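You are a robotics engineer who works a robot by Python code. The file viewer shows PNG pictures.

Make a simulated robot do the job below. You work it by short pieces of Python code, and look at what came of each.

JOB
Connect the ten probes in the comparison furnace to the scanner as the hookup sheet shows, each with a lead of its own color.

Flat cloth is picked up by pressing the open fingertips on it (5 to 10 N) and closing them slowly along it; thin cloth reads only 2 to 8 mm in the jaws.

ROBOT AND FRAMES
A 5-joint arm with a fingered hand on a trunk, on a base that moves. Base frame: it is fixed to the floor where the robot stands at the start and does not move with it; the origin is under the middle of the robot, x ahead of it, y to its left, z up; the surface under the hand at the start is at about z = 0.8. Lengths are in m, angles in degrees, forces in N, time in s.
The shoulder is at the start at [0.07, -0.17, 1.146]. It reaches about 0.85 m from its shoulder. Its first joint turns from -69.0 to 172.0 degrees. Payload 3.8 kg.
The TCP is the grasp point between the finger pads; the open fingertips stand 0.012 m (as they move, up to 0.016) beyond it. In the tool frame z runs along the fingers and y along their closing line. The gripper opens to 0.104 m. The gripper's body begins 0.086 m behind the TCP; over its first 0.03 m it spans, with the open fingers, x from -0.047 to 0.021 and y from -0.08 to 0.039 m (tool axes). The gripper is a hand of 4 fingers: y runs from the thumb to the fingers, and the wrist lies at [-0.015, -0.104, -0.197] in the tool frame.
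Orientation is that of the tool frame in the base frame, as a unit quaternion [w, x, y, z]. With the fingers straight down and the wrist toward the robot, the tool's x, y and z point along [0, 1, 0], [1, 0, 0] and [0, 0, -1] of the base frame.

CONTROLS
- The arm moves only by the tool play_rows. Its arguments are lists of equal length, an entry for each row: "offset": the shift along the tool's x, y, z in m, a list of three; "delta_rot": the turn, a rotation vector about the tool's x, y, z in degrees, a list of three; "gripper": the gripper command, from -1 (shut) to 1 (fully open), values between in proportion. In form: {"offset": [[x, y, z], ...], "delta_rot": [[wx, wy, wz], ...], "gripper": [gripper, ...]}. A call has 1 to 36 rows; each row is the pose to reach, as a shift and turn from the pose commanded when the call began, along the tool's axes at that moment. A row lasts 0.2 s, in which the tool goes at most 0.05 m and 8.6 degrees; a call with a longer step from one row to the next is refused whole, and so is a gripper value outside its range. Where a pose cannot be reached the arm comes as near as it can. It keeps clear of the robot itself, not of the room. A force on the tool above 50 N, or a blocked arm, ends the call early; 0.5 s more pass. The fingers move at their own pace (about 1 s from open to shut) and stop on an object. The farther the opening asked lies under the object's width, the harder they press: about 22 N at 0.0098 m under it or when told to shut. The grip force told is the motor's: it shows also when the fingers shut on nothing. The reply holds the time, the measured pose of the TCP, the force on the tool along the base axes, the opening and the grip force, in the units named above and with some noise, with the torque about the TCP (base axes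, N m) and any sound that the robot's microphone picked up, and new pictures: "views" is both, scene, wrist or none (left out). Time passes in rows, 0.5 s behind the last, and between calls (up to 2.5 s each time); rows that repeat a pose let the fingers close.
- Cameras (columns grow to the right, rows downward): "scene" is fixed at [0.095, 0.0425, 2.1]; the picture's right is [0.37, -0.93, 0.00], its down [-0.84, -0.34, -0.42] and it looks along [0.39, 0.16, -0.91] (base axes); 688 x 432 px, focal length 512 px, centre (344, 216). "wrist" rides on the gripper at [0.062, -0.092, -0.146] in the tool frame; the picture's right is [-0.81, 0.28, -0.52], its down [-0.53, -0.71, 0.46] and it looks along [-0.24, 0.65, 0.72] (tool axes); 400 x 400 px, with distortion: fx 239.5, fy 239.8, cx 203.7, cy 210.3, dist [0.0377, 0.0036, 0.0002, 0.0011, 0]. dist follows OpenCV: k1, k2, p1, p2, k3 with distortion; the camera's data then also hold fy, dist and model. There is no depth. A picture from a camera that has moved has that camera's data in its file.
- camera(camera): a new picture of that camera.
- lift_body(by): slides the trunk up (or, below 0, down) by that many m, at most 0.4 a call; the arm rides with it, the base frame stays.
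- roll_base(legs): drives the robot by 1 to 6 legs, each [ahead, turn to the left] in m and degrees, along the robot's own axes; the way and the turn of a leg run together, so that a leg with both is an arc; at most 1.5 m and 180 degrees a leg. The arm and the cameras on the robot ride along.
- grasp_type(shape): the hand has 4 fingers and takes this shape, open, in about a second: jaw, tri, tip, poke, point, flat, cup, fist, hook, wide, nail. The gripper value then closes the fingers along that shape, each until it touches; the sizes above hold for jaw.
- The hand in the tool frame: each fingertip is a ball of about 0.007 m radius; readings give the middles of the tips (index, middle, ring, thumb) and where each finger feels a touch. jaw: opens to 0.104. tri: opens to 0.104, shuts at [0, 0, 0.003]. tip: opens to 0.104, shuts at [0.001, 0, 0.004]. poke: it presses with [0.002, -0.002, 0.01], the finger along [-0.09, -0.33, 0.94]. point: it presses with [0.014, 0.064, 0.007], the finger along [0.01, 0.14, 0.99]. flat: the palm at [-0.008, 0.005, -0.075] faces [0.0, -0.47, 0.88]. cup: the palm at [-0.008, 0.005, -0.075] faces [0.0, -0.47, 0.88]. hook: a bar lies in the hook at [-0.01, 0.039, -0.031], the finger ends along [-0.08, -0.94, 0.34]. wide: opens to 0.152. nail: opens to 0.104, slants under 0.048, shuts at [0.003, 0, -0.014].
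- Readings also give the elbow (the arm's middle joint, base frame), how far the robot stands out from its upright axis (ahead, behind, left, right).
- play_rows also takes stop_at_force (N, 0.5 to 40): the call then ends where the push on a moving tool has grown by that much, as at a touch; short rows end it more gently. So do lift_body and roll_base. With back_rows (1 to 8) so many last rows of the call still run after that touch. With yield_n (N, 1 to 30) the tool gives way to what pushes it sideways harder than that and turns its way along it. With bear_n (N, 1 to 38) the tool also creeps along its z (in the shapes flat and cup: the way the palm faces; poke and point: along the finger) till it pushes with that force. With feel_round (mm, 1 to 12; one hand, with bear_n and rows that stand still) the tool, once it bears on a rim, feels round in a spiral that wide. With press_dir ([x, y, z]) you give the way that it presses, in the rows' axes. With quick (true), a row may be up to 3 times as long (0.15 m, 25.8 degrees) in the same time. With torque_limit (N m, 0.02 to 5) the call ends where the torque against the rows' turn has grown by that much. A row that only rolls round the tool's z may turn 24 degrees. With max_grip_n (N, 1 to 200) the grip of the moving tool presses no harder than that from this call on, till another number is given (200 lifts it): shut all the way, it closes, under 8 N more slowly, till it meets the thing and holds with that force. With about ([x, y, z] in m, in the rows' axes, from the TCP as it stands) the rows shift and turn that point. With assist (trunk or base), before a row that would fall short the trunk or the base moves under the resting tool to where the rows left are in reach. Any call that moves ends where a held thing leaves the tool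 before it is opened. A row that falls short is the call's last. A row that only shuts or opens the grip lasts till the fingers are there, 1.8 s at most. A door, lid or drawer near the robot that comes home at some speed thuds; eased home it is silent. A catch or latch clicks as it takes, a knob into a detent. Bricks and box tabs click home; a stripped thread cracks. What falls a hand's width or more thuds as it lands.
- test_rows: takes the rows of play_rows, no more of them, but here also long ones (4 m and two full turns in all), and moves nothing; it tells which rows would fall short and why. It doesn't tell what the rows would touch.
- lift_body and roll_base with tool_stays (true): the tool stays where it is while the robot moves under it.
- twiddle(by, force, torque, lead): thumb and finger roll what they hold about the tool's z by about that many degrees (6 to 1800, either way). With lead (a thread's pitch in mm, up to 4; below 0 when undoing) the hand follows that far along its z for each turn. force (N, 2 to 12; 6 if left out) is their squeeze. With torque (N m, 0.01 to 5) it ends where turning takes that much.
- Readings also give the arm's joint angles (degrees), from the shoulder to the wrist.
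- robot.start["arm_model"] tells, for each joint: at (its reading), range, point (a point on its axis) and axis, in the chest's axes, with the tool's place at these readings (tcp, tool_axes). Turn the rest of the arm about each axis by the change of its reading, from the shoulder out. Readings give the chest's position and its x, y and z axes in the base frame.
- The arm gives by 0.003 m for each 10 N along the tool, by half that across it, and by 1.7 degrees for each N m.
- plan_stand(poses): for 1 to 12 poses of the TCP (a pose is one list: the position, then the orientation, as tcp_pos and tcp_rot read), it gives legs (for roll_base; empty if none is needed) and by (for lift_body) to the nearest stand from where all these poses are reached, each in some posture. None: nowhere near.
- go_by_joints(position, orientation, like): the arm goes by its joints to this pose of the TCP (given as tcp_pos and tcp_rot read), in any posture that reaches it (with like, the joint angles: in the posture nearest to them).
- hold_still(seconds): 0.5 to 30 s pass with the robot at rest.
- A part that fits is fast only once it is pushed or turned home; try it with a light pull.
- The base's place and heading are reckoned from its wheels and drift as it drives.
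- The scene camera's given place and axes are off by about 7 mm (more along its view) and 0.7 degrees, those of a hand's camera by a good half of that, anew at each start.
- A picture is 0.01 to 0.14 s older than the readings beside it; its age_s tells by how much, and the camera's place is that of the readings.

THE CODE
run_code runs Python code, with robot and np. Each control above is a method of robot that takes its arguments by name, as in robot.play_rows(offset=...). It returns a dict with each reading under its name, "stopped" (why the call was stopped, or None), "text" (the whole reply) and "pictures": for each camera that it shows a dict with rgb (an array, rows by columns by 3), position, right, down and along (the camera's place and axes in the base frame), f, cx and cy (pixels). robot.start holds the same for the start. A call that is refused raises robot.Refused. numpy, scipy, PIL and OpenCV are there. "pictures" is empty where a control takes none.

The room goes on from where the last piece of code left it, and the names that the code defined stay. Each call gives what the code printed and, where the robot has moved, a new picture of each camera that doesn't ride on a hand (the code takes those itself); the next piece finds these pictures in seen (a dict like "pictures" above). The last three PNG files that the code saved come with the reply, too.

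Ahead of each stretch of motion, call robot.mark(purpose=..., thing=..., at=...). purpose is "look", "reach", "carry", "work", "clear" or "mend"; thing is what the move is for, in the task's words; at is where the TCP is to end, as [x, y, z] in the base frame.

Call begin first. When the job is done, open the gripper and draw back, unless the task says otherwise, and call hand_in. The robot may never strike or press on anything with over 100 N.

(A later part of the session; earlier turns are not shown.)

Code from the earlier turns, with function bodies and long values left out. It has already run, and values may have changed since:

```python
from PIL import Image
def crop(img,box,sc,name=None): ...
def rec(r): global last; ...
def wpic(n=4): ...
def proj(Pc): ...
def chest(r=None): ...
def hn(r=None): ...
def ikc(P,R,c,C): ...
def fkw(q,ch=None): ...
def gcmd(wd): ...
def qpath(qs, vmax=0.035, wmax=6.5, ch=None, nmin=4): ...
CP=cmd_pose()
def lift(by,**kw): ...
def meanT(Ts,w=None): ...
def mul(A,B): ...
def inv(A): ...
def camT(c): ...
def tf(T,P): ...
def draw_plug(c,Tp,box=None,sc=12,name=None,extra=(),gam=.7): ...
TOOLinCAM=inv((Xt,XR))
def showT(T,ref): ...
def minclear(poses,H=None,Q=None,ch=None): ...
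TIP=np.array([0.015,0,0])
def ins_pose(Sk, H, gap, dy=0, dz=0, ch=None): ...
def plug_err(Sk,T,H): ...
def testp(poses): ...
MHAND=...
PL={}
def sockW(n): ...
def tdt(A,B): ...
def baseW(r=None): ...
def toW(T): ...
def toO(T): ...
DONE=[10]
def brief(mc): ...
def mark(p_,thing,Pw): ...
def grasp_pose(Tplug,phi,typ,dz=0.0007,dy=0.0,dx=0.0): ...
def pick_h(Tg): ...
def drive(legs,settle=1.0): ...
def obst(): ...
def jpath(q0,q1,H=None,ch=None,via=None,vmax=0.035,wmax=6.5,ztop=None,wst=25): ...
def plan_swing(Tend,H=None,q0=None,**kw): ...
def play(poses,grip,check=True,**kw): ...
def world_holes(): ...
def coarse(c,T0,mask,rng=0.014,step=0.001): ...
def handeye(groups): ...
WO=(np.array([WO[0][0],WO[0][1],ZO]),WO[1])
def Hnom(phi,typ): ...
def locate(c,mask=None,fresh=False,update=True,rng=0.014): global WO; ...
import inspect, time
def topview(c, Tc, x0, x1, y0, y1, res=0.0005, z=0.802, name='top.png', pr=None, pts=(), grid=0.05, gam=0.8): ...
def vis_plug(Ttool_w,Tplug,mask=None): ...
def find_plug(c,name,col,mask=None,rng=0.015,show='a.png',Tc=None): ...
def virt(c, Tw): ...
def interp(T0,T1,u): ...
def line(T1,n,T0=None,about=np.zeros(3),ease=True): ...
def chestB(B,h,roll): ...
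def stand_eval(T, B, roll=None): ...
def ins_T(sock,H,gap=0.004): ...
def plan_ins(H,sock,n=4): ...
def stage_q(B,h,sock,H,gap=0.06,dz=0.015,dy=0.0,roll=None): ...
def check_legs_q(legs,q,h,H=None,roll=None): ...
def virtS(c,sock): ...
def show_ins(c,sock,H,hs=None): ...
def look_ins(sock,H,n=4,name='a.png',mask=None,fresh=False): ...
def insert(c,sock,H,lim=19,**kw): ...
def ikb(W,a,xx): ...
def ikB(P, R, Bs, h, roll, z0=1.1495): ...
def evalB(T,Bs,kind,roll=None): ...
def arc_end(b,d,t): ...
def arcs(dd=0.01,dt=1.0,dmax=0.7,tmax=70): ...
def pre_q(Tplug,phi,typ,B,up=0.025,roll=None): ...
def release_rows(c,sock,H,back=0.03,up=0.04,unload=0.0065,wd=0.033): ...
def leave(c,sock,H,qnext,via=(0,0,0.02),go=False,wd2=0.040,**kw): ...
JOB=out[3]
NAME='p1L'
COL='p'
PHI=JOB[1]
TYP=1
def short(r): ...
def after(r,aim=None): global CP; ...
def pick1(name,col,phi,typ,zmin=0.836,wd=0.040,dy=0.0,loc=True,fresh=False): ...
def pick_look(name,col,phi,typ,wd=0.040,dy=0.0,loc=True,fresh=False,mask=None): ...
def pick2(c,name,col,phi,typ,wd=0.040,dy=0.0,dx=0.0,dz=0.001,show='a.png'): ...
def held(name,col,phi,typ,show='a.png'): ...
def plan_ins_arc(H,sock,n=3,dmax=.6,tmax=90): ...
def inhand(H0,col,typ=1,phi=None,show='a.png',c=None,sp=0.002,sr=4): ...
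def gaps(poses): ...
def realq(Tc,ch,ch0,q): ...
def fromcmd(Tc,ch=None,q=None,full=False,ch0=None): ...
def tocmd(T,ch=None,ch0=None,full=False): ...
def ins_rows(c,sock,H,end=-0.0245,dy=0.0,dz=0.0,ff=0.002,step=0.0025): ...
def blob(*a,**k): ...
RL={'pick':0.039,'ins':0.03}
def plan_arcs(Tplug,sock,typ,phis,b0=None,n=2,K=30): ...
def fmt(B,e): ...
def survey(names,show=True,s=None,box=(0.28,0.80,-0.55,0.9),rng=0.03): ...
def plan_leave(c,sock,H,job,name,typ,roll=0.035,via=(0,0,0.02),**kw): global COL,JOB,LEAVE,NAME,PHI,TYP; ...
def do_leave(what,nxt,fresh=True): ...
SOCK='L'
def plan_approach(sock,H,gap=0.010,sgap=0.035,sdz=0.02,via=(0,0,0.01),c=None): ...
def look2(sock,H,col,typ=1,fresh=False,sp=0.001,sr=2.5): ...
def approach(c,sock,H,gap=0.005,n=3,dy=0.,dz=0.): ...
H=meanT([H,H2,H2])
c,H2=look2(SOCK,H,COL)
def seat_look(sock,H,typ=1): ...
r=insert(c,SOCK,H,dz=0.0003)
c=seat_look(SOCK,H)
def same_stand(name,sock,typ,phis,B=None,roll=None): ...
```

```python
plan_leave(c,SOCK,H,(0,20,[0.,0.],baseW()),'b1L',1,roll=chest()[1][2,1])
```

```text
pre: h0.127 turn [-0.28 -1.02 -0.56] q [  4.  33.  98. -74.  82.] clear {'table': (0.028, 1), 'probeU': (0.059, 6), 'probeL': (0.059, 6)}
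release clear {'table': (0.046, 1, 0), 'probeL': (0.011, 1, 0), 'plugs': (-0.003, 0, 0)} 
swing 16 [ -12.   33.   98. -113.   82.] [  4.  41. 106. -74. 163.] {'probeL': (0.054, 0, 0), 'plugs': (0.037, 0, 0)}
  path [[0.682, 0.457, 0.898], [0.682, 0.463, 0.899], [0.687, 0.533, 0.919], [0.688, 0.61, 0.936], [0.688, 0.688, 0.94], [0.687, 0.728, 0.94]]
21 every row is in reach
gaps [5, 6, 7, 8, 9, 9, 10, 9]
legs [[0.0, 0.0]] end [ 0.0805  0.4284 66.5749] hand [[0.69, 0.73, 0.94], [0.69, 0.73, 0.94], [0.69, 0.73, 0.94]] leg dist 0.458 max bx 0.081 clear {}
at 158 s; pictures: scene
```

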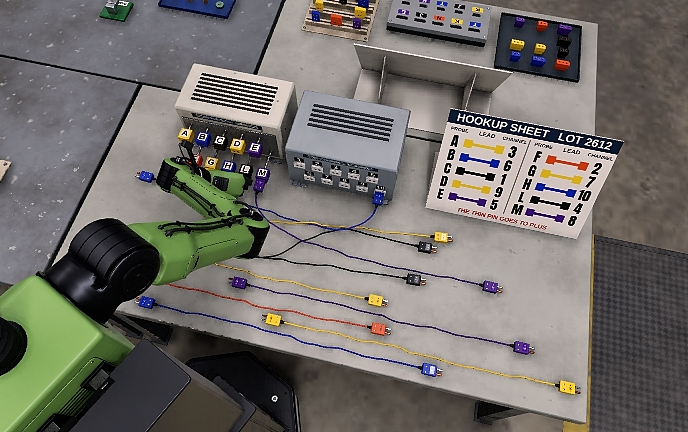

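```python
def do_leave(what,nxt,loc=True):
    P_,G_,legs=LEAVE; mark('clear',what,tf(WO,P_[4][0])); r=play(P_[:5],G_[:5],max_grip_n=18); c1=wpic(3)
    mark('reach',nxt,toW(grasp_pose(PL[NAME],PHI,TYP))[0])
    if not r['stopped']: r=play(P_[5:],G_[5:])
    moved=np.abs(legs).sum()>0
    if not r['stopped'] and moved: r=drive(legs)
    c=wpic(4); Image.fromarray(np.hstack([c1['rgb'],c['rgb']]).astype(np.uint8)).resize((1100,550),Image.BICUBIC).save('b.png')
    if r['stopped']: return None
    if loc and moved:
        try: locate(c,fresh=True)
        except Exception as e: print('locate failed',e)
    return c
c=do_leave('black plug in probe L','left plug of the blue lead')
if c is not None: c=pick1(NAME,COL,PHI,TYP,loc=False)
```

```text
t160.4 w0.0349 F [0.3 0.5 0.4] q [ -14.   40.   99. -114.  166.] h0.226
   at [0.6758 0.4521 0.8942] gap11 err [-6.  -4.6 -3.6]
t164.1 w0.0391 F [ 1.4  0.8 -0.2] q [  3.  33.  99. -74.  82.] h0.226
   at [0.6837 0.7245 0.938 ] gap11 err [-3.1 -3.9 -2.3]
h exact [(np.float64(0.125), array([  3.9,  31.7,  94.5, -69.7,  81.6]))] by -0.101
t165.8 w0.0391 F [ 1.  -0.6 -0.7] q [  3.  33.  99. -73.  83.] h0.126
   at [0.6832 0.7248 0.8356] gap10 err [-0.6  0.3 -1.5]
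b1L score 0.67 mid [0.6769 0.7403 0.8064] yaw 87.9 moved [-9.1  1.3  0. ] {'n': 41, 'ns': 1, 'rms': 0.22}
to go [ -6.6   6.9 -20.4] [0.14 1.02 0.99] off-square [0.11 0.39 0.22] M9 {'table': (0.006, 0), 'probeL': (0.056, 6)}
at 166 s; pictures: scene, b.png, a.png
```

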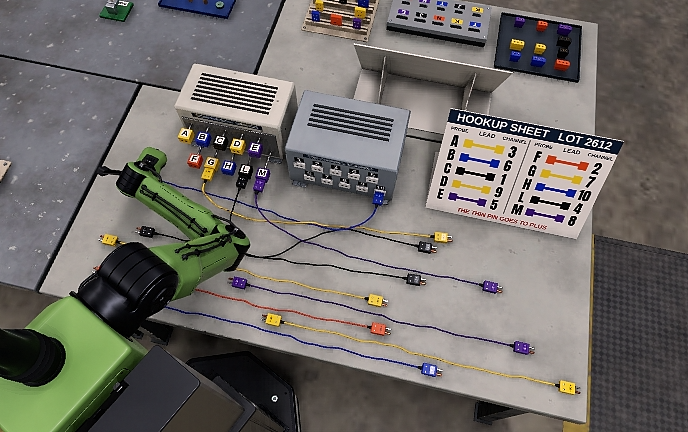

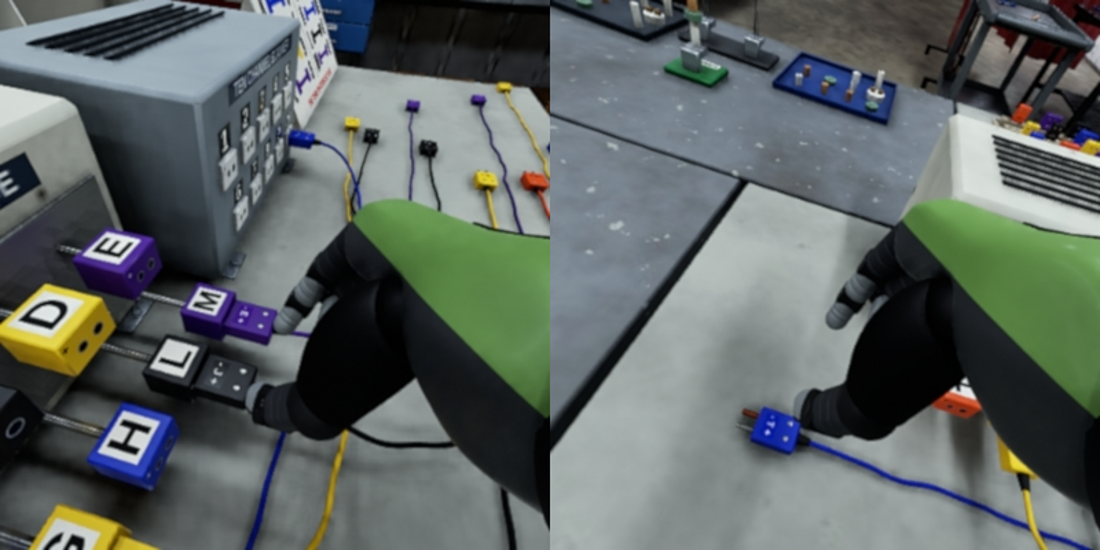

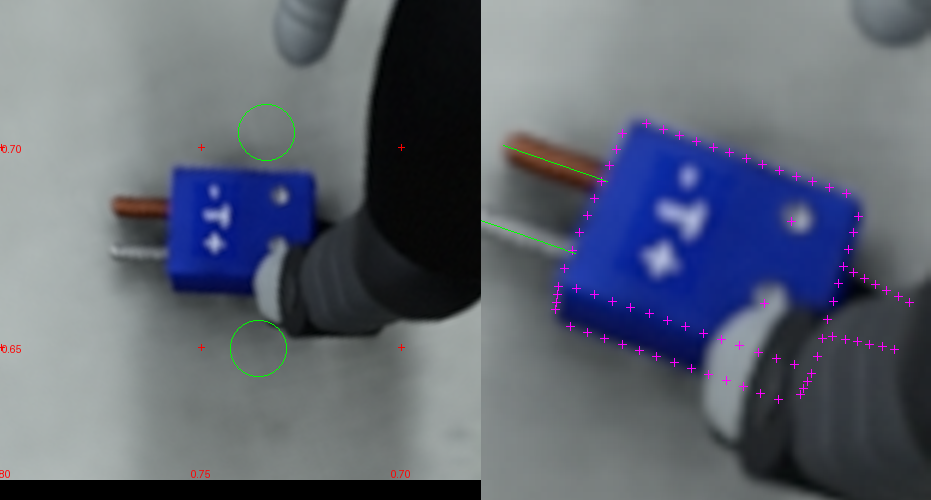

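```python
def h_ins(sock,H):
    e=stand_eval(ins_T(sock,H,-0.008),baseW(),chest()[1][2,1]); print('ins',fmt(baseW(),e)); return e['h']
def good(H):
    Hn=Hnom(PHI,TYP); return H is not None and np.abs(showT(H,Hn[1])[-1]).max()<6 and 0.019<last['grip_width']<0.026
H=pick2(c,NAME,COL,PHI,TYP,dz=0.0008); SOCK='H'
if good(H):
    mark('carry','left plug of the blue lead, to probe H',ins_T(SOCK,H,-0.015)[0]); r=lift(h_ins(SOCK,Hnom(PHI,TYP))-hn()); P_=plan_approach(SOCK,H,gap=0.008)
```

```text
t168.7 w0.0243 F [-0.2  0.1  0.1] q [  4.  31.  95. -70.  81.] h0.126
   at [0.6768 0.7324 0.8131] gap10 err [-2.5 -3.9 -4.9]
b1L score 0.53 mid [0.6762 0.7399 0.8064] yaw 88.9 moved [-0.7 -0.4  0. ] {'n': 31, 'ns': 2, 'rms': 0.41}
tool z 0.8139 in-hand offset [-1.1  0.4  0.6] rot [-0.62  0.2   0.76] touch [[0.0007, 0.0135, 0.003], None, None, [0.001, -0.0121, 0.0017]]
ins [0.08, 0.43, 66.57] h0.234 M6 q[2, 35, 77, -105, 154] Dx0.1 Sl-1.0
t170.5 w0.0238 F [-0.1 -0.3 -0.1] q [  4.  31.  96. -70.  81.] h0.233
   at [0.6757 0.7317 0.9212] gap10 err [-1.1 -0.7  0.2]
rows 18 [  -4.   31.   84. -115.   82.] [  4.  34. 100. -72. 159.] end rot [-0.01 -0.01  0.  ] {'table': (0.041, 0, 17), 'probeU': (0.055, 2, 4), 'probeL': (0.014, 13, 17), 'plugs': (0.009, 1, 17)} gaps [10, 10, 9, 9, 8, 7, 4, 4]
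  path [[0.679, 0.731, 0.924], [0.676, 0.689, 0.917], [0.671, 0.642, 0.909], [0.666, 0.595, 0.898], [0.661, 0.549, 0.884], [0.654, 0.501, 0.871], [0.68, 0.503, 0.853]] every row is in reach
at 170 s; pictures: scene, a.png
```

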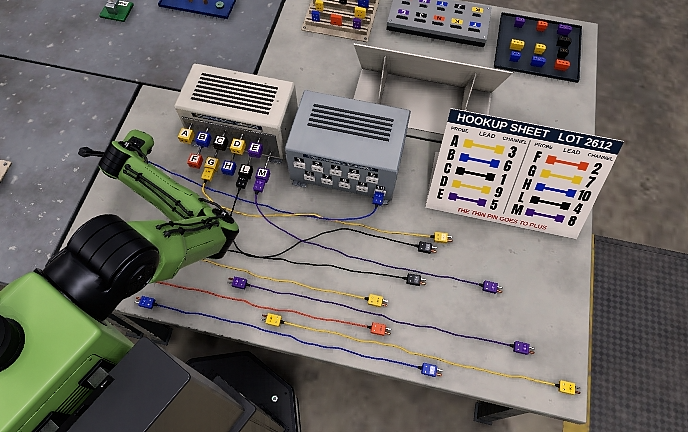

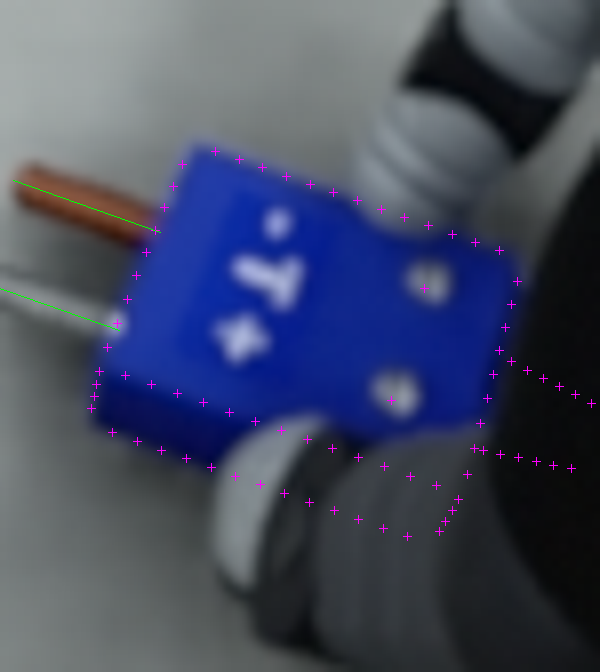

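```python
def plan_approach(sock,H,gap=0.008,sgap=0.035,sdz=0.02,via=(0,0,0.01),c=None,off=(0,0,0)):
    S=toO(sockW(sock)) if c is None else virtS(c,sock); off=np.array(off); S=(S[0]-off,S[1]); Ts=ins_pose(S,H,sgap,dz=sdz); Te=ins_pose(S,H,gap,dz=0.0005); q0=fromcmd(CP,full=True)[1]; qs=ikc(*Ts,*chest())[0]; qe=ikc(*Te,*chest())[0]
    Q,_=jpath(q0,qs,H,via=np.array(via)); Q=qpath(np.r_[[q0],Q[1:-1:2],[qs,qe]]); P_=[fkw(q) for q in Q]; P_[-1]=Te
    print('rows',len(Q),Q.min(0).round(0),Q.max(0).round(0),'end rot',plug_err(S,Te,H)[1],brief(minclear([(T[0]+off,T[1]) for T in P_],H,Q)),'gaps',gaps(P_+[ins_pose(S,H,-0.024)]))
    print('  path',[tf(WO,T[0]+off).round(3).tolist() for T in P_[::max(1,len(P_)//5)]+P_[-1:]],testp(P_)); return P_
P_=plan_approach(SOCK,H,gap=0.008,sgap=0.032,sdz=0.018,via=(0,0,0.02),off=(-0.005,-0.005,-0.0035))
r=play(P_,-1); c,H2=look2(SOCK,H,COL)
```

```text
rows 17 [  -3.   31.   83. -115.   82.] [  4.  34. 101. -72. 158.] end rot [ 0.11  0.09 -0.01] {'table': (0.041, 0, 16), 'probeU': (0.059, 2, 4), 'probeL': (0.014, 12, 16), 'plugs': (0.009, 1, 16)} gaps [10, 10, 9, 9, 8, 6, 4]
  path [[0.674, 0.726, 0.921], [0.673, 0.682, 0.92], [0.67, 0.633, 0.914], [0.666, 0.585, 0.901], [0.662, 0.537, 0.882], [0.671, 0.501, 0.859], [0.68, 0.503, 0.853]] every row is in reach
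t174.3 w0.0238 F [0.4 0.7 0. ] q [  -1.   33.   83. -109.  157.] h0.233
   at [0.6778 0.5042 0.8534] gap11 err [-7.5 -4.1 -3.2]
{'ne': 332, 'holes': ['D+', 'D-'], 'mad': 0.29, 'shift': array([-0.3,  0. , -0. ]), 'rot': array([-0.07, -0.18,  0.04]), 'sd': array([0.07, 0.08, 0.12])}
  WO change at hand [-0.3  0.  -0. ] yaw 0.04
in-hand offset [-0.9  0.6  1.7] rot [ 0.06  1.99 -0.61] {'n': 31, 'ns': 2, 'rms': 0.35} tips in plug frame [[-21.8, -18.5, 4.0], [-22.0, 16.4, 3.4]]
old H pins [-9.1  1.1  0.3] rot [-0.16  0.1  -0.2 ]
new H pins [-8.9  0.5  0.3] rot [ 0.54  1.89 -1.57]
square at end [ 0.98  0.8  -0.04] h [np.float64(0.214)] now 0.233
at 175 s; pictures: scene, a.png
```

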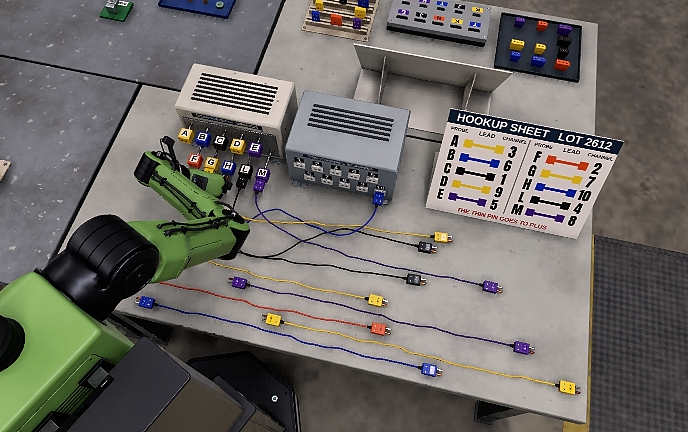

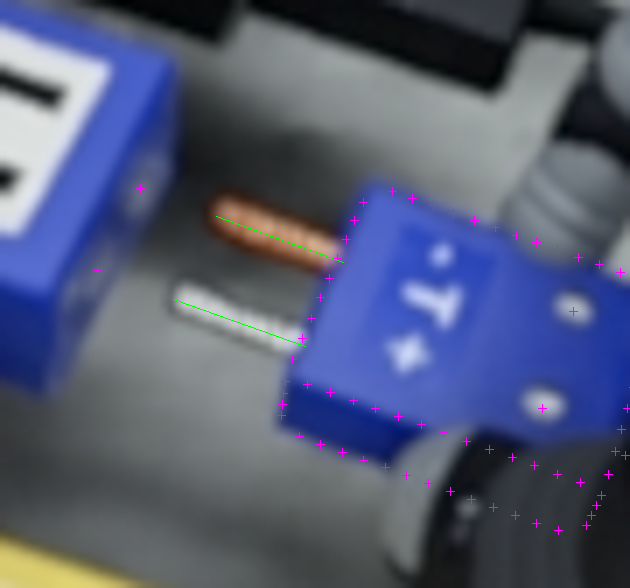

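```python
H=meanT([H,H2]); mark('work','blue plug into probe H',ins_T(SOCK,H,-0.015)[0])
r=insert(c,SOCK,H,dz=0.0); c=seat_look(SOCK,H)
if 'snap' in str(r.get('heard')):
    DONE.append(SOCK); survey({'y2R':None,'y1R':(0.689,-0.115,-85),'k1R':(0.649,-0.078,-90),'p1R':(0.578,-0.26,-90),'k2R':None,'rR':None}); out=plan_arcs(PL['y2R'],9,2,(30,35,40))
```

```text
t177.6 w0.0237 F [-14.7  -0.5   0.8] q [   2.   35.   78. -105.  155.] h0.233 HEARD snap
   at [0.7053 0.5026 0.8536] gap15 err [-13.   -4.5  -4.2]
F [-14.7  -0.5   0.8] cmd gap [0.0245 0.0005 0.0016]
{'ne': 321, 'holes': ['D+', 'D-'], 'mad': 0.3, 'shift': array([ 0.2, -0.6, -0.3]), 'rot': array([-0.15, -0.05, -0.06]), 'sd': array([0.06, 0.06, 0.1 ])}
  WO change at hand [ 0.2 -0.6 -0.3] yaw -0.06
tool-based pins [18.7 -0.1  1.6]
y2R score 0.59 [0.475 0.024] yaw -90
y1R score 0.55 [ 0.687 -0.115] yaw -82
k1R score 0.42 [ 0.648 -0.077] yaw -88
p1R score 0.67 [ 0.578 -0.262] yaw -92
k2R score 0.32 [ 0.552 -0.063] yaw -88
rR score 0.59 [0.404 0.003] yaw -88
0 c118 phi30 arc [-0.37  2.  ] [-0.06, 0.09, 68.55] h0.164 M21 q[-43, 51, 118, -98, 87] Dx1.8 Sl-2.1 
      arc [  0.28 -19.5 ] [0.08, 0.32, 49.05] h0.219 M25 q[-46, 69, 69, 26, 19] Dx3.5 Sl4.3
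1 c119 phi30 arc [-0.42  2.  ] [-0.08, 0.04, 68.55] h0.151 M21 q[-32, 49, 116, -103, 78] Dx1.6 Sl-2.1 
      arc [  0.32 -18.  ] [0.08, 0.31, 50.55] h0.226 M26 q[-45, 68, 68, 25, 19] Dx3.2 Sl3.9
2 c107 phi35 arc [-0.4 24. ] [0.0, 0.04, 90.55] h0.206 M22 q[-54, 40, 114, -100, 103] Dx2.0 Sl-1.7 
      arc [  0.04 -21.  ] [0.01, 0.08, 69.55] h0.241 M25 q[-34, 61, 66, 8, 21] Dx2.0 Sl1.8
3 c108 phi35 arc [-0.42 29.  ] [0.02, 0.02, 95.55] h0.220 M23 q[-53, 36, 111, -100, 106] Dx1.9 Sl-1.5 
      arc [  0. -21.] [0.02, 0.02, 74.55] h0.257 M25 q[-31, 58, 65, 4, 20] Dx1.6 Sl1.3
4 c103 phi40 arc [-0.36 19.  ] [-0.01, 0.08, 85.55] h0.183 M21 q[-55, 43, 117, -104, 98] Dx2.2 Sl-1.9 
      arc [  0. -18.] [-0.01, 0.08, 67.55] h0.233 M25 q[-29, 59, 65, 7, 14] Dx1.9 Sl1.5
5 c103 phi40 arc [-0.38 24.  ] [0.01, 0.06, 90.55] h0.197 M22 q[-55, 39, 114, -104, 101] Dx2.1 Sl-1.7 
      arc [  0.04 -25.5 ] [0.01, 0.1, 65.05] h0.240 M23 q[-30, 58, 69, 5, 11] Dx1.7 Sl1.4
at 178 s; pictures: scene, b.png, a.png
```

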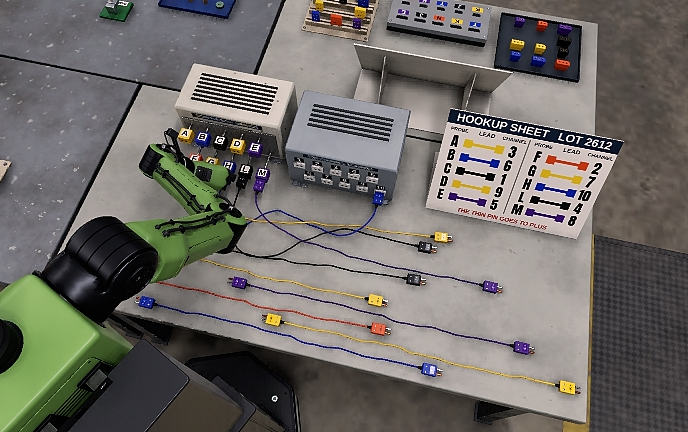

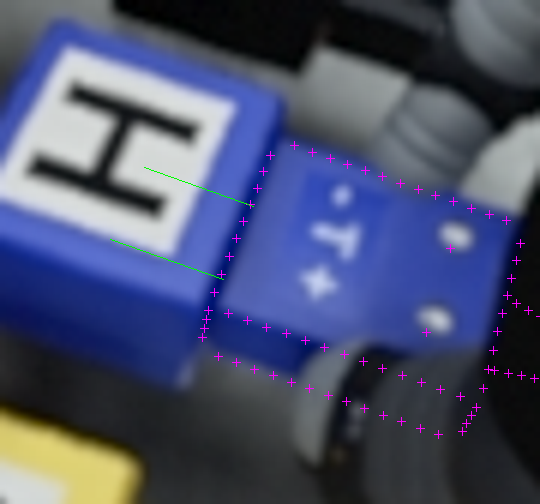

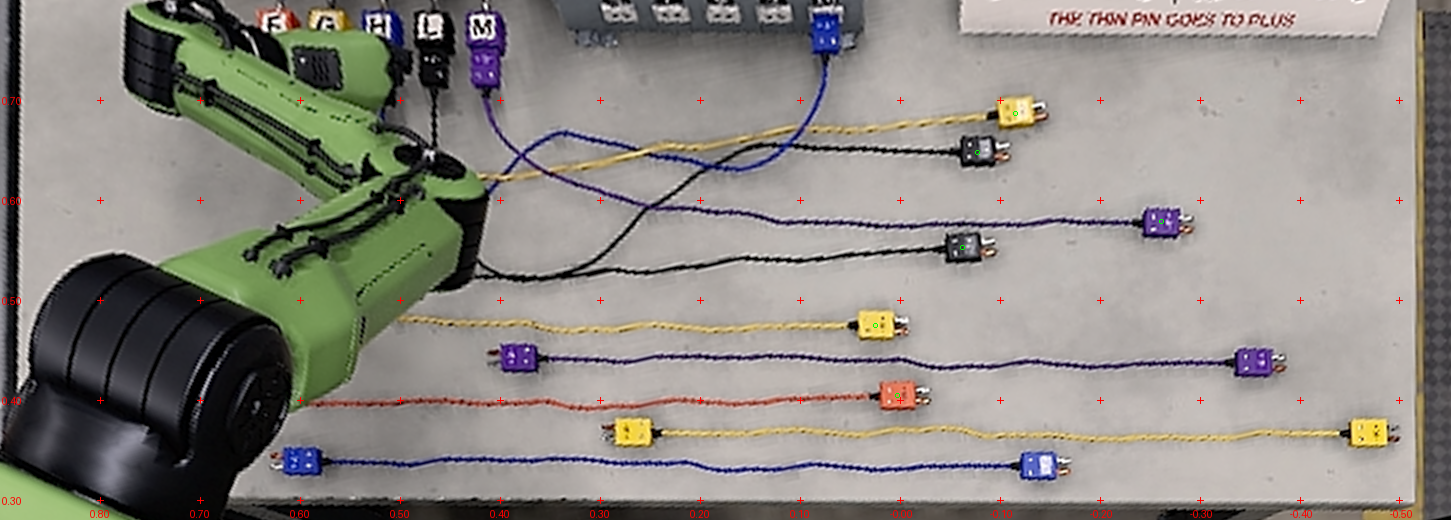

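```python
GX,GY,GA=np.meshgrid(np.arange(-0.2,0.0851,0.02),np.arange(-0.6,0.6,0.025),np.arange(20,135,2.5),indexing='ij'); GB=np.c_[GX.ravel(),GY.ravel(),GA.ravel()]
for sock in (9,4):
  for phi in (30,35,40,45,50):
    Ti=ins_T(sock,Hnom(phi,2),-0.012); c_,h_=evalB(Ti,GB,'ins',0.039); o=np.argsort(c_)[:2]
    print(sock,phi,*['| c%.0f '%c_[j]+fmt(GB[j],stand_eval(Ti,GB[j],0.039)) for j in o])
```

```text
9 30 | c29 [0.08, -0.07, 77.5] h0.226 M21 q[-37, 63, 87, -16, 32] Dx0.9 Sl1.2 | c29 [0.08, -0.05, 75.0] h0.224 M20 q[-37, 64, 89, -15, 31] Dx1.0 Sl1.4
9 35 | c29 [0.08, 0.0, 67.5] h0.207 M16 q[-35, 62, 94, -18, 20] Dx1.0 Sl1.1 | c29 [0.08, 0.05, 65.0] h0.239 M20 q[-34, 57, 88, -11, 14] Dx1.1 Sl1.1
9 40 | c30 [0.08, 0.18, 52.5] h0.220 M19 q[-36, 60, 88, -3, 6] Dx1.6 Sl1.7 | c30 [0.08, 0.13, 55.0] h0.204 M15 q[-34, 61, 93, -10, 8] Dx1.4 Sl1.4
9 45 | c31 [0.08, -0.17, 75.0] h0.183 M18 q[-11, 46, 90, -35, -4] Dx0.8 Sl-0.5 | c32 [0.08, 0.23, 47.5] h0.220 M20 q[-33, 58, 85, 2, -3] Dx1.7 Sl1.6
9 50 | c27 [0.06, -0.2, 75.0] h0.132 M17 q[-7, 49, 93, -40, -6] Dx0.8 Sl-0.7 | c27 [0.04, -0.22, 75.0] h0.169 M20 q[2, 41, 79, -33, -16] Dx0.9 Sl-0.5
4 30 | c30 [0.08, -0.05, 77.5] h0.287 M22 q[-37, 63, 88, -17, 31] Dx0.9 Sl1.2 | c31 [0.08, -0.02, 75.0] h0.285 M21 q[-37, 64, 89, -16, 30] Dx1.0 Sl1.3
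4 35 | c30 [0.08, -0.05, 72.5] h0.225 M12 q[-36, 71, 100, -27, 32] Dx0.8 Sl1.4 | c30 [0.08, -0.02, 70.0] h0.225 M12 q[-37, 71, 100, -26, 30] Dx0.9 Sl1.5
4 40 | c31 [0.08, 0.15, 55.0] h0.264 M15 q[-34, 60, 94, -10, 8] Dx1.4 Sl1.4 | c32 [0.08, 0.2, 52.5] h0.280 M19 q[-35, 60, 89, -3, 5] Dx1.6 Sl1.6
4 45 | c27 [0.08, -0.17, 77.5] h0.233 M18 q[-11, 48, 91, -37, -1] Dx0.8 Sl-0.5 | c28 [0.08, -0.17, 80.0] h0.199 M14 q[-20, 59, 97, -41, 14] Dx0.7 Sl-0.5
4 50 | c19 [0.08, -0.17, 75.0] h0.166 M16 q[-9, 51, 101, -47, -4] Dx0.8 Sl-0.8 | c20 [0.06, -0.2, 80.0] h0.166 M14 q[-13, 58, 96, -44, 7] Dx0.7 Sl-0.7
at 178 s; pictures: none, as the robot has not moved
```

```python
def legs2(b0,B):
    # vectorised: arc then turn, or turn then arc; returns cost, (kind, d, arc turn, spot turn)
    tt,t1,d,t2=tdt(np.asarray(b0)[None],B); L=lambda a:d/np.sinc(np.radians(a)/np.pi)
    ca=np.abs(2*t1)+np.abs(t2-t1); cb=np.abs(t1-t2)+np.abs(2*t2); a=ca<=cb
    at=np.where(a,2*t1,2*t2); st=np.where(a,t2-t1,t1-t2); dd=np.where(a,L(t1),L(t2))
    return np.abs(dd)*25+(np.abs(at)+np.abs(st))*.25+10+5*(np.abs(st)>1),np.c_[a,dd,at,st]
def mklegs(x):
    a,d,at,st=x; l=[[d,at]]
    if abs(st)>1: l=l+[[0.,st]] if a else [[0.,st]]+l
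    return l
def plan_arcs(Tplug,sock,typ,phis,b0=None,n=2,K=40,rins=None):
    b0=baseW() if b0 is None else b0; D,T_,cm=arcs(); D2,T2,cm2=arcs(.02,1.5,.6,90); out=[]; rins=rins or (0.03 if typ==1 else 0.039); cg,xg=legs2(b0,GB2)
    Bs=np.r_[arc_end(b0,D,T_),GB2]; cm=np.r_[cm,cg]; X=np.r_[np.c_[1+0*D,D,T_,0*D],xg]
    for phi in phis:
        Hn=Hnom(phi,typ); Tp=mul(Tplug,inv(Hn)); Ti=ins_T(sock,Hn,-0.012); near=np.abs(np.hypot(*(Bs[:,:2]-Tp[0][:2]).T)-.6)<.3; c_=np.full(len(Bs),np.inf); hp=c_.copy(); c_[near],hp[near]=evalB(Tp,Bs[near],'pick'); c_=c_+cm; res=[]; taken=[]
        for i in np.argsort(c_)[:6000]:
            if not np.isfinite(c_[i]) or len(taken)>=K: break
            if any(np.hypot(*(Bs[i,:2]-Bs[k,:2]))<.045 and abs(Bs[i,2]-Bs[k,2])<6 for k in taken): continue
            taken.append(i); B2=arc_end(Bs[i],D2,T2); ok=(B2[:,0]<.085)&(B2[:,0]>-.15); c2=np.full(len(B2),np.inf); hi=c2.copy(); c2[ok],hi[ok]=evalB(Ti,B2[ok],'ins',rins); dh=np.nan_to_num(hi-hp[i],posinf=0); c2=c2+cm2+np.clip(.04-dh,0,None)*200+np.clip(dh-.15,0,None)*100; j=c2.argmin()
            if np.isfinite(c2[j]): res.append((c_[i]+c2[j],phi,mklegs(X[i]),Bs[i],[D2[j],T2[j]],B2[j]))
        for x in sorted(res,key=lambda x:x[0])[:n]:
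            print(len(out),'c%.0f phi%d'%x[:2],np.round(x[2],2).tolist(),fmt(x[3],stand_eval(Tp,x[3],RL['pick'])),'\n      arc',np.round(x[4],2).tolist(),fmt(x[5],stand_eval(Ti,x[5],rins))); out.append(x)
    return out
GX,GY,GA=np.meshgrid(np.arange(-0.26,0.0851,0.02),np.arange(-0.7,0.9,0.025),np.arange(0,135,2.5),indexing='ij'); GB2=np.c_[GX.ravel(),GY.ravel(),GA.ravel()]
t0=time.time(); out=plan_arcs(PL['y2R'],9,2,(35,40,45)); print(time.time()-t0)
```

```text
0 c123 phi35 [[-0.44, 19.0]] [-0.03, 0.0, 85.55] h0.201 M22 q[-43, 42, 111, -104, 93] Dx1.9 Sl-1.8 
      arc [0.28, -36.0] [0.08, 0.26, 49.55] h0.223 M26 q[-41, 66, 81, 10, 13] Dx2.4 Sl3.0
1 c123 phi35 [[-0.41, 25.0]] [0.0, 0.03, 91.55] h0.211 M23 q[-53, 39, 113, -100, 103] Dx2.0 Sl-1.6 
      arc [0.16, -34.5] [0.05, 0.18, 57.05] h0.226 M27 q[-39, 65, 78, 6, 17] Dx2.1 Sl2.4
2 c110 phi40 [[-0.39, 27.0]] [0.01, 0.05, 93.55] h0.205 M23 q[-54, 37, 113, -104, 102] Dx2.0 Sl-1.6 
      arc [0.14, -37.5] [0.05, 0.18, 56.05] h0.241 M26 q[-34, 58, 77, 5, 6] Dx1.7 Sl1.6
3 c113 phi40 [[-0.36, 19.0]] [-0.01, 0.08, 85.55] h0.183 M21 q[-55, 43, 117, -104, 98] Dx2.2 Sl-1.9 
      arc [0.22, -39.0] [0.08, 0.28, 46.55] h0.222 M25 q[-38, 63, 81, 11, 5] Dx2.2 Sl2.5
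4 c112 phi45 [[-0.36, 27.45]] [0.02, 0.08, 95.0] h0.198 M23 q[-57, 35, 112, -105, 101] Dx2.0 Sl-1.5 
      arc [0.12, -42.0] [0.05, 0.19, 53.0] h0.240 M24 q[-30, 55, 78, 4, -3] Dx1.6 Sl1.3
5 c114 phi45 [[-0.35, 17.0]] [-0.01, 0.09, 83.55] h0.167 M20 q[-53, 44, 117, -110, 93] Dx2.3 Sl-2.1 
      arc [0.08, -28.5] [0.02, 0.17, 55.05] h0.210 M25 q[-30, 60, 78, 3, 4] Dx1.9 Sl1.5
18.89732789993286
at 178 s; pictures: none, as the robot has not moved
```

```python
def detour(p0,p1,Bp,B2):
    rot=lambda v,a:np.stack([np.cos(a)*v[...,0]-np.sin(a)*v[...,1],np.sin(a)*v[...,0]+np.cos(a)*v[...,1]],-1)
    ap,ai=np.radians(Bp[2]),np.radians(B2[:,2]); r0=rot(p0[:2]-Bp[:2],-ap); r1=rot(p1[:2]-B2[:,:2],-ai); L=[]
    for s_ in (0,.25,.5,.75,1):
        r_=r0+(r1-r0)*s_; A=Bp[:2]+rot(r_,ap); Bq=B2[:,:2]+rot(r_,ai); n_=lambda v:np.linalg.norm(v,axis=-1); L.append(n_(A-p0[:2])+n_(Bq-A)+n_(p1[:2]-Bq))
    L=np.array(L); return L.min(0)-np.linalg.norm(p1[:2]-p0[:2]),L.argmin(0)/4
def plan_arcs(Tplug,sock,typ,phis,b0=None,n=2,K=120,rins=None,wd=70):
    b0=baseW() if b0 is None else b0; D,T_,cm=arcs(); D2,T2,cm2=arcs(.02,1.5,.7,60); out=[]; rins=rins or (0.03 if typ==1 else 0.039); cg,xg=legs2(b0,GB2)
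    Bs=np.r_[arc_end(b0,D,T_),GB2]; cm=np.r_[cm,cg]; X=np.r_[np.c_[1+0*D,D,T_,0*D],xg]
    for phi in phis:
        Hn=Hnom(phi,typ); Tp=mul(Tplug,inv(Hn)); Ti=ins_T(sock,Hn,-0.012); near=np.abs(np.hypot(*(Bs[:,:2]-Tp[0][:2]).T)-.6)<.3; c_=np.full(len(Bs),np.inf); hp=c_.copy(); c_[near],hp[near]=evalB(Tp,Bs[near],'pick'); c_=c_+cm; res=[]; taken=[]
        o=np.argsort(c_); o=o[c_[o]<c_[o[0]]+45]
        while len(o) and len(taken)<K:
            i=o[0]; o=o[~((np.hypot(*(Bs[o,:2]-Bs[i,:2]).T)<.045)&(np.abs(Bs[o,2]-Bs[i,2])<5))]
            taken.append(i); B2=arc_end(Bs[i],D2,T2); ok=(B2[:,0]<.085)&(B2[:,0]>-.1)&(np.abs(np.hypot(*(B2[:,:2]-Ti[0][:2]).T)-.7)<.15)
            if not ok.any(): continue
            c2=np.full(len(B2),np.inf); hi=c2.copy(); c2[ok],hi[ok]=evalB(Ti,B2[ok],'ins',rins); dh=np.nan_to_num(hi-hp[i],posinf=0); dt,s_=detour(Tp[0],Ti[0],Bs[i],B2)
            c2=c2+cm2+np.clip(.04-dh,0,None)*200+np.clip(dh-.15,0,None)*100+dt*wd; j=c2.argmin()
            if np.isfinite(c2[j]): res.append((c_[i]+c2[j],phi,mklegs(X[i]),Bs[i],[D2[j],T2[j]],B2[j],dt[j],s_[j]))
        for x in sorted(res,key=lambda x:x[0])[:n]:
            print(len(out),'c%.0f phi%d'%x[:2],np.round(x[2],2).tolist(),fmt(x[3],stand_eval(Tp,x[3],RL['pick'])),'\n      arc',np.round(x[4],2).tolist(),'detour %.2f s%.2f'%x[6:],fmt(x[5],stand_eval(Ti,x[5],rins))); out.append(x)
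    return out
t0=time.time(); out=plan_arcs(PL['y2R'],9,2,(30,35,40,45)); print(time.time()-t0)
```

```text
0 c137 phi30 [[-0.5, 19.0]] [-0.04, -0.06, 85.55] h0.208 M23 q[-34, 41, 107, -102, 91] Dx1.7 Sl-1.7 
      arc [0.34, -34.5] detour 0.00 s0.00 [0.08, 0.26, 51.05] h0.224 M27 q[-45, 69, 80, 13, 20] Dx2.7 Sl3.5
1 c137 phi30 [[-0.55, 22.0]] [-0.04, -0.11, 88.55] h0.212 M24 q[-28, 40, 103, -105, 89] Dx1.6 Sl-1.6 
      arc [0.36, -36.0] detour 0.00 s0.00 [0.08, 0.23, 52.55] h0.221 M26 q[-44, 69, 82, 9, 21] Dx2.6 Sl3.5
2 c124 phi35 [[-0.38, 8.0]] [-0.05, 0.07, 74.55] h0.167 M20 q[-44, 48, 117, -104, 88] Dx2.0 Sl-2.2 
      arc [0.26, -28.5] detour 0.02 s0.00 [0.08, 0.29, 46.05] h0.208 M26 q[-42, 70, 80, 13, 14] Dx3.0 Sl3.6
3 c126 phi35 [[-0.44, 19.0]] [-0.03, 0.0, 85.55] h0.201 M22 q[-43, 42, 111, -104, 93] Dx1.9 Sl-1.8 
      arc [0.28, -36.0] detour 0.05 s0.00 [0.08, 0.26, 49.55] h0.223 M26 q[-41, 66, 81, 10, 13] Dx2.4 Sl3.0
4 c123 phi40 [[-0.28, 0.0]] [-0.03, 0.17, 66.55] h0.135 M18 q[-55, 56, 124, -104, 90] Dx2.3 Sl-2.7 
      arc [0.2, -24.0] detour 0.03 s0.00 [0.08, 0.33, 42.55] h0.208 M27 q[-40, 67, 78, 17, 7] Dx2.9 Sl3.4
5 c125 phi40 [[-0.35, 5.34]] [-0.04, 0.1, 72.5] h0.145 M20 q[-46, 50, 121, -109, 86] Dx2.2 Sl-2.4 
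      arc [0.24, -28.5] detour 0.03 s0.00 [0.08, 0.3, 44.0] h0.210 M25 q[-39, 66, 81, 12, 6] Dx2.6 Sl3.0
6 c127 phi45 [[-0.25, 0.0]] [-0.02, 0.2, 66.55] h0.120 M18 q[-59, 57, 126, -108, 91] Dx2.6 Sl-3.0 
      arc [0.14, -24.0] detour 0.14 s0.00 [0.06, 0.31, 42.55] h0.193 M25 q[-36, 66, 79, 14, 3] Dx2.8 Sl2.7
7 c128 phi45 [[-0.28, 7.0]] [-0.01, 0.16, 73.55] h0.137 M19 q[-59, 52, 124, -108, 94] Dx2.5 Sl-2.5 
      arc [0.18, -30.0] detour 0.15 s0.00 [0.08, 0.32, 43.55] h0.222 M27 q[-35, 61, 76, 16, -2] Dx2.3 Sl2.3
38.52557134628296
at 178 s; pictures: none, as the robot has not moved
```

```python
plan_leave(c,SOCK,H,out[3],'y2R',2,roll=0.03,wd=0.032)
```

```text
pre: h0.209 turn [-0.53 -2.05  1.02] q [ -44.   44.  113. -106.   94.] clear {'table': (0.028, 1)}
release clear {'table': (0.044, 0, 0), 'probeU': (0.057, 2, 0), 'probeL': (0.011, 1, 0), 'plugs': (-0.004, 0, 0)} 
swing 16 [ -44.   36.   92. -116.   94.] [  -3.   44.  113. -106.  155.] {'table': (0.059, 1, 15), 'probeL': (0.055, 0, 0), 'plugs': (0.033, 1, 0)}
  path [[0.682, 0.507, 0.896], [0.68, 0.502, 0.896], [0.65, 0.45, 0.898], [0.611, 0.392, 0.896], [0.571, 0.33, 0.881], [0.549, 0.298, 0.872]]
21 every row is in reach
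gaps [4, 5, 5, 6, 6, 5, 5, 5]
legs [[-0.44, 19.0]] end [-0.0251  0.0029 85.5519] hand [[0.56, 0.29, 0.86], [0.51, 0.17, 0.86], [0.48, 0.03, 0.86]] leg dist 0.458 max bx 0.080 clear {'table': (0.051, 1)}
at 178 s; pictures: scene
```

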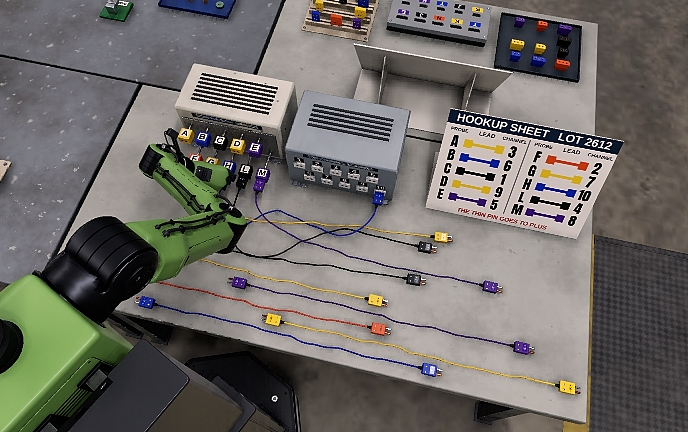

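```python
def do_release(what):
    P_,G_,legs=LEAVE; mark('clear',what,tf(WO,P_[4][0])); r=play(P_[:5],G_[:5],max_grip_n=18); c1=wpic(3); crop(c1['rgb'],(0,0,400,400),2,'b.png'); return c1
def plan_go(up=0.025,roll=0.035,via=(0,0,0.02),wd=0.040):
    global LEAVE
    qp,hp=pre_q(PL[NAME],PHI,TYP,JOB[3],up=up,roll=roll); P_=plan_swing(fkw(qp),None,via=np.array(via)); print('gaps',gaps(P_)); legs=JOB[2] if np.ndim(JOB[2])==2 else [JOB[2]]; check_legs_q(legs,qp,hn(),roll=roll)
    LEAVE=([None]*5+P_,[0]*5+[gcmd(wd)]*len(P_),legs)
def do_go(nxt,loc=True):
    P_,G_,legs=LEAVE; mark('reach',nxt,toW(grasp_pose(PL[NAME],PHI,TYP))[0]); r=play(P_[5:],G_[5:]); moved=np.abs(legs).sum()>0
    if not r['stopped'] and moved: r=drive(legs)
    c=wpic(4); crop(c['rgb'],(0,0,400,400),1,'b.png')
    if r['stopped']: return None
    if loc and moved:
        try: locate(c,fresh=True)
        except Exception as e: print('locate failed',e)
    return c
c1=do_release('blue plug in probe H'); plan_go(up=0.035,roll=0.03,via=(-0.01,0,0.03))
```

```text
t179.6 w0.0309 F [ 0.2  0.2 -0.6] q [  -3.   36.   93. -116.  157.] h0.233
   at [0.6763 0.5012 0.8946] gap12 err [-5.7 -5.8 -1.8]
pre: h0.209 turn [-0.76 -2.9   1.44] q [ -45.   45.  115. -107.   95.] clear {'table': (0.038, 1)}
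rows 16 q0 [  -2.   36.   92. -116.  157.] q1 [ -45.   45.  115. -107.   95.] qmin [ -45.   36.   93. -116.   95.] qmax [  -3.   45.  116. -107.  155.] clear {'probeL': (0.055, 0, 0), 'plugs': (0.034, 1, 0)}
  path [[0.68, 0.502, 0.897], [0.657, 0.467, 0.904], [0.627, 0.426, 0.909], [0.598, 0.381, 0.907], [0.57, 0.333, 0.895], [0.552, 0.299, 0.882], [0.552, 0.299, 0.882]]
   every row is in reach
gaps [6, 7, 7, 8, 8, 8, 8, 7, 7]
legs [[-0.44, 19.0]] end [-0.0251  0.0029 85.5519] hand [[0.56, 0.29, 0.87], [0.51, 0.17, 0.87], [0.48, 0.03, 0.87]] leg dist 0.458 max bx 0.080 clear {}
at 180 s; pictures: scene, b.png
```

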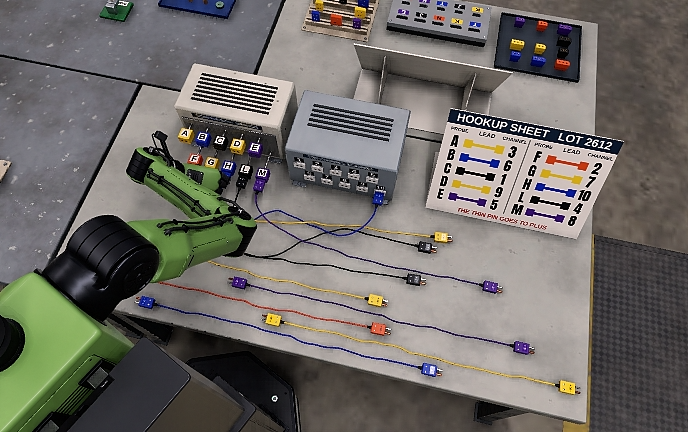

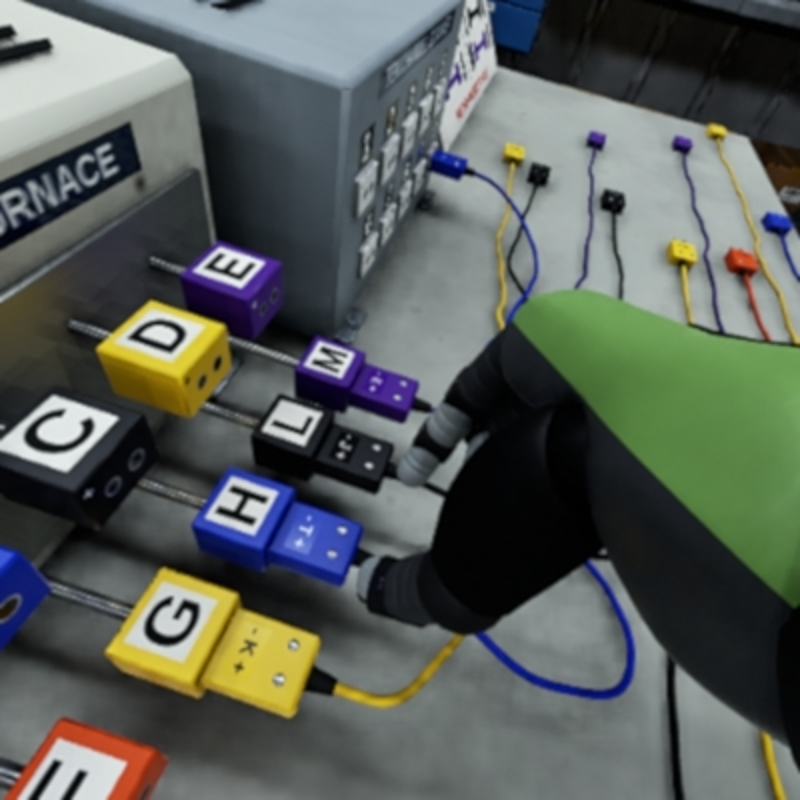

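```python
c=do_go('right plug of the second yellow lead',loc=False); print(pick_h(grasp_pose(PL[NAME],PHI,TYP)))
crop(c['rgb'],(0,0,400,400),2,'b.png')
```

```text
t183.2 w0.0375 F [ 0.2  0.6 -0.3] q [ -45.   44.  115. -107.   95.] h0.233
   at [0.5488 0.2954 0.8805] gap7 err [-3.  -3.2 -1.6]
t186.2 w0.0375 F [-0.6 -0.2 -0.2] q [ -46.   45.  119. -111.   96.] h0.233
   at [0.4689 0.0301 0.8882] gap16
  base [-0.0245  0.0084 85.4519] roll 0.0355 pitch 0.0000 q [ -46.6   45.2  119.5 -110.7   96.7]
[(np.float64(0.201), array([ -42.7,   41.7,  110.4, -103.1,   93.1]))]
at 187 s; pictures: scene, b.png
```

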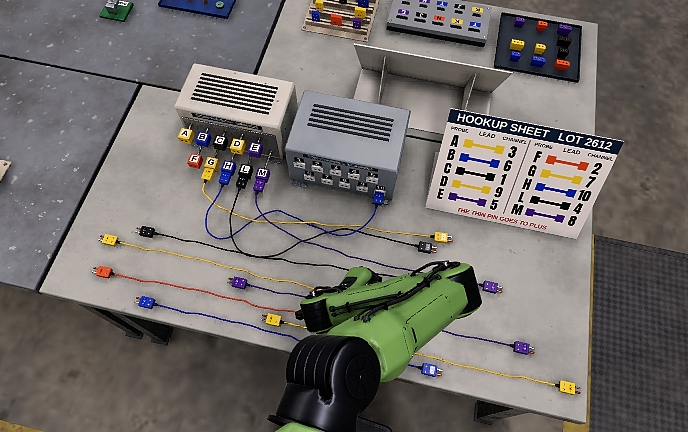

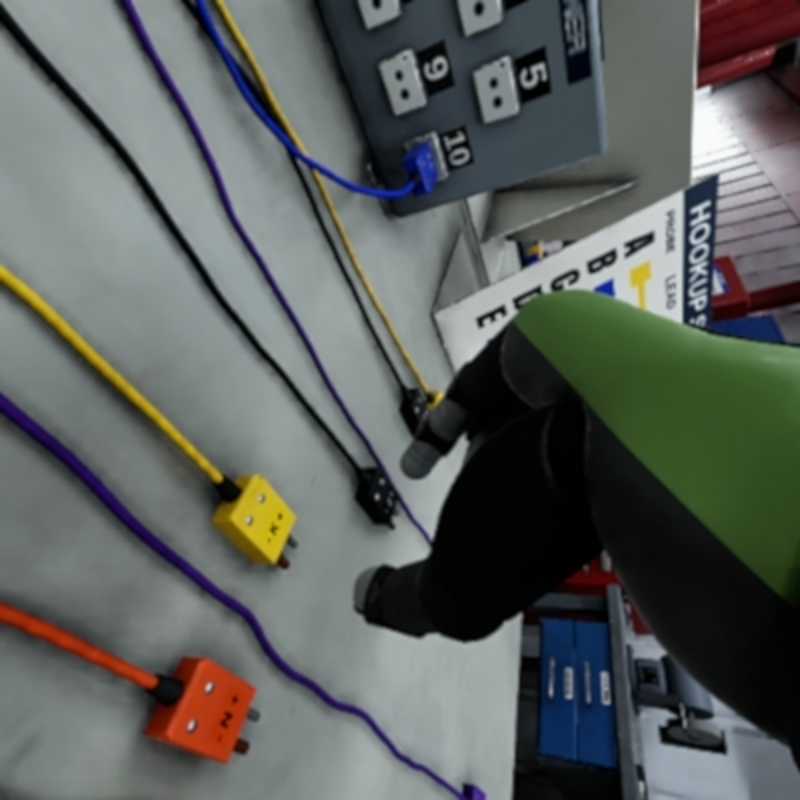

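```python
locate(c,fresh=True); c=pick1(NAME,COL,PHI,TYP,wd=0.037,dy=0.002,loc=True)
```

```text
coarse [-1.  2.  0.] 15.0
{'ne': 83, 'holes': ['5+', '5-', '9+', '9-'], 'mad': 0.15, 'shift': array([-0.3,  0.3, -1.1]), 'rot': array([ 0.01, -0.1 ,  0.04]), 'sd': array([0.58, 1.31, 1.39])}
  WO change at hand [-1.3  2.3 -1.1] yaw 0.04
h exact [(np.float64(0.205), array([ -42.7,   41.6,  109.2, -101.9,   93.1]))] by -0.029
t188.2 w0.0375 F [-0.8 -1.2  0.3] q [ -46.   45.  119. -110.   97.] h0.204
   at [0.4676 0.0338 0.8592] gap15 err [0.  1.4 0.3]
{'ne': 72, 'holes': ['5+', '5-', '9+', '9-'], 'mad': 0.18, 'shift': array([ 0.4, -0.1, -0. ]), 'rot': array([ 0.09, -0.06, -0.04]), 'sd': array([0.46, 0.71, 0.71])}
  WO change at hand [ 0.4 -0.1 -0. ] yaw -0.04
y2R score 0.84 mid [0.4742 0.0223 0.8064] yaw -89.2 moved [-0.7 -2.1  0. ] {'n': 76, 'ns': 2, 'rms': 0.22}
to go [  8.   -2.4 -43.5] [ 0.66  3.23 -0.17] off-square [ 0.05  0.19 -0.1 ] M17 {'table': (0.004, 1)}
at 188 s; pictures: scene, a.png
```

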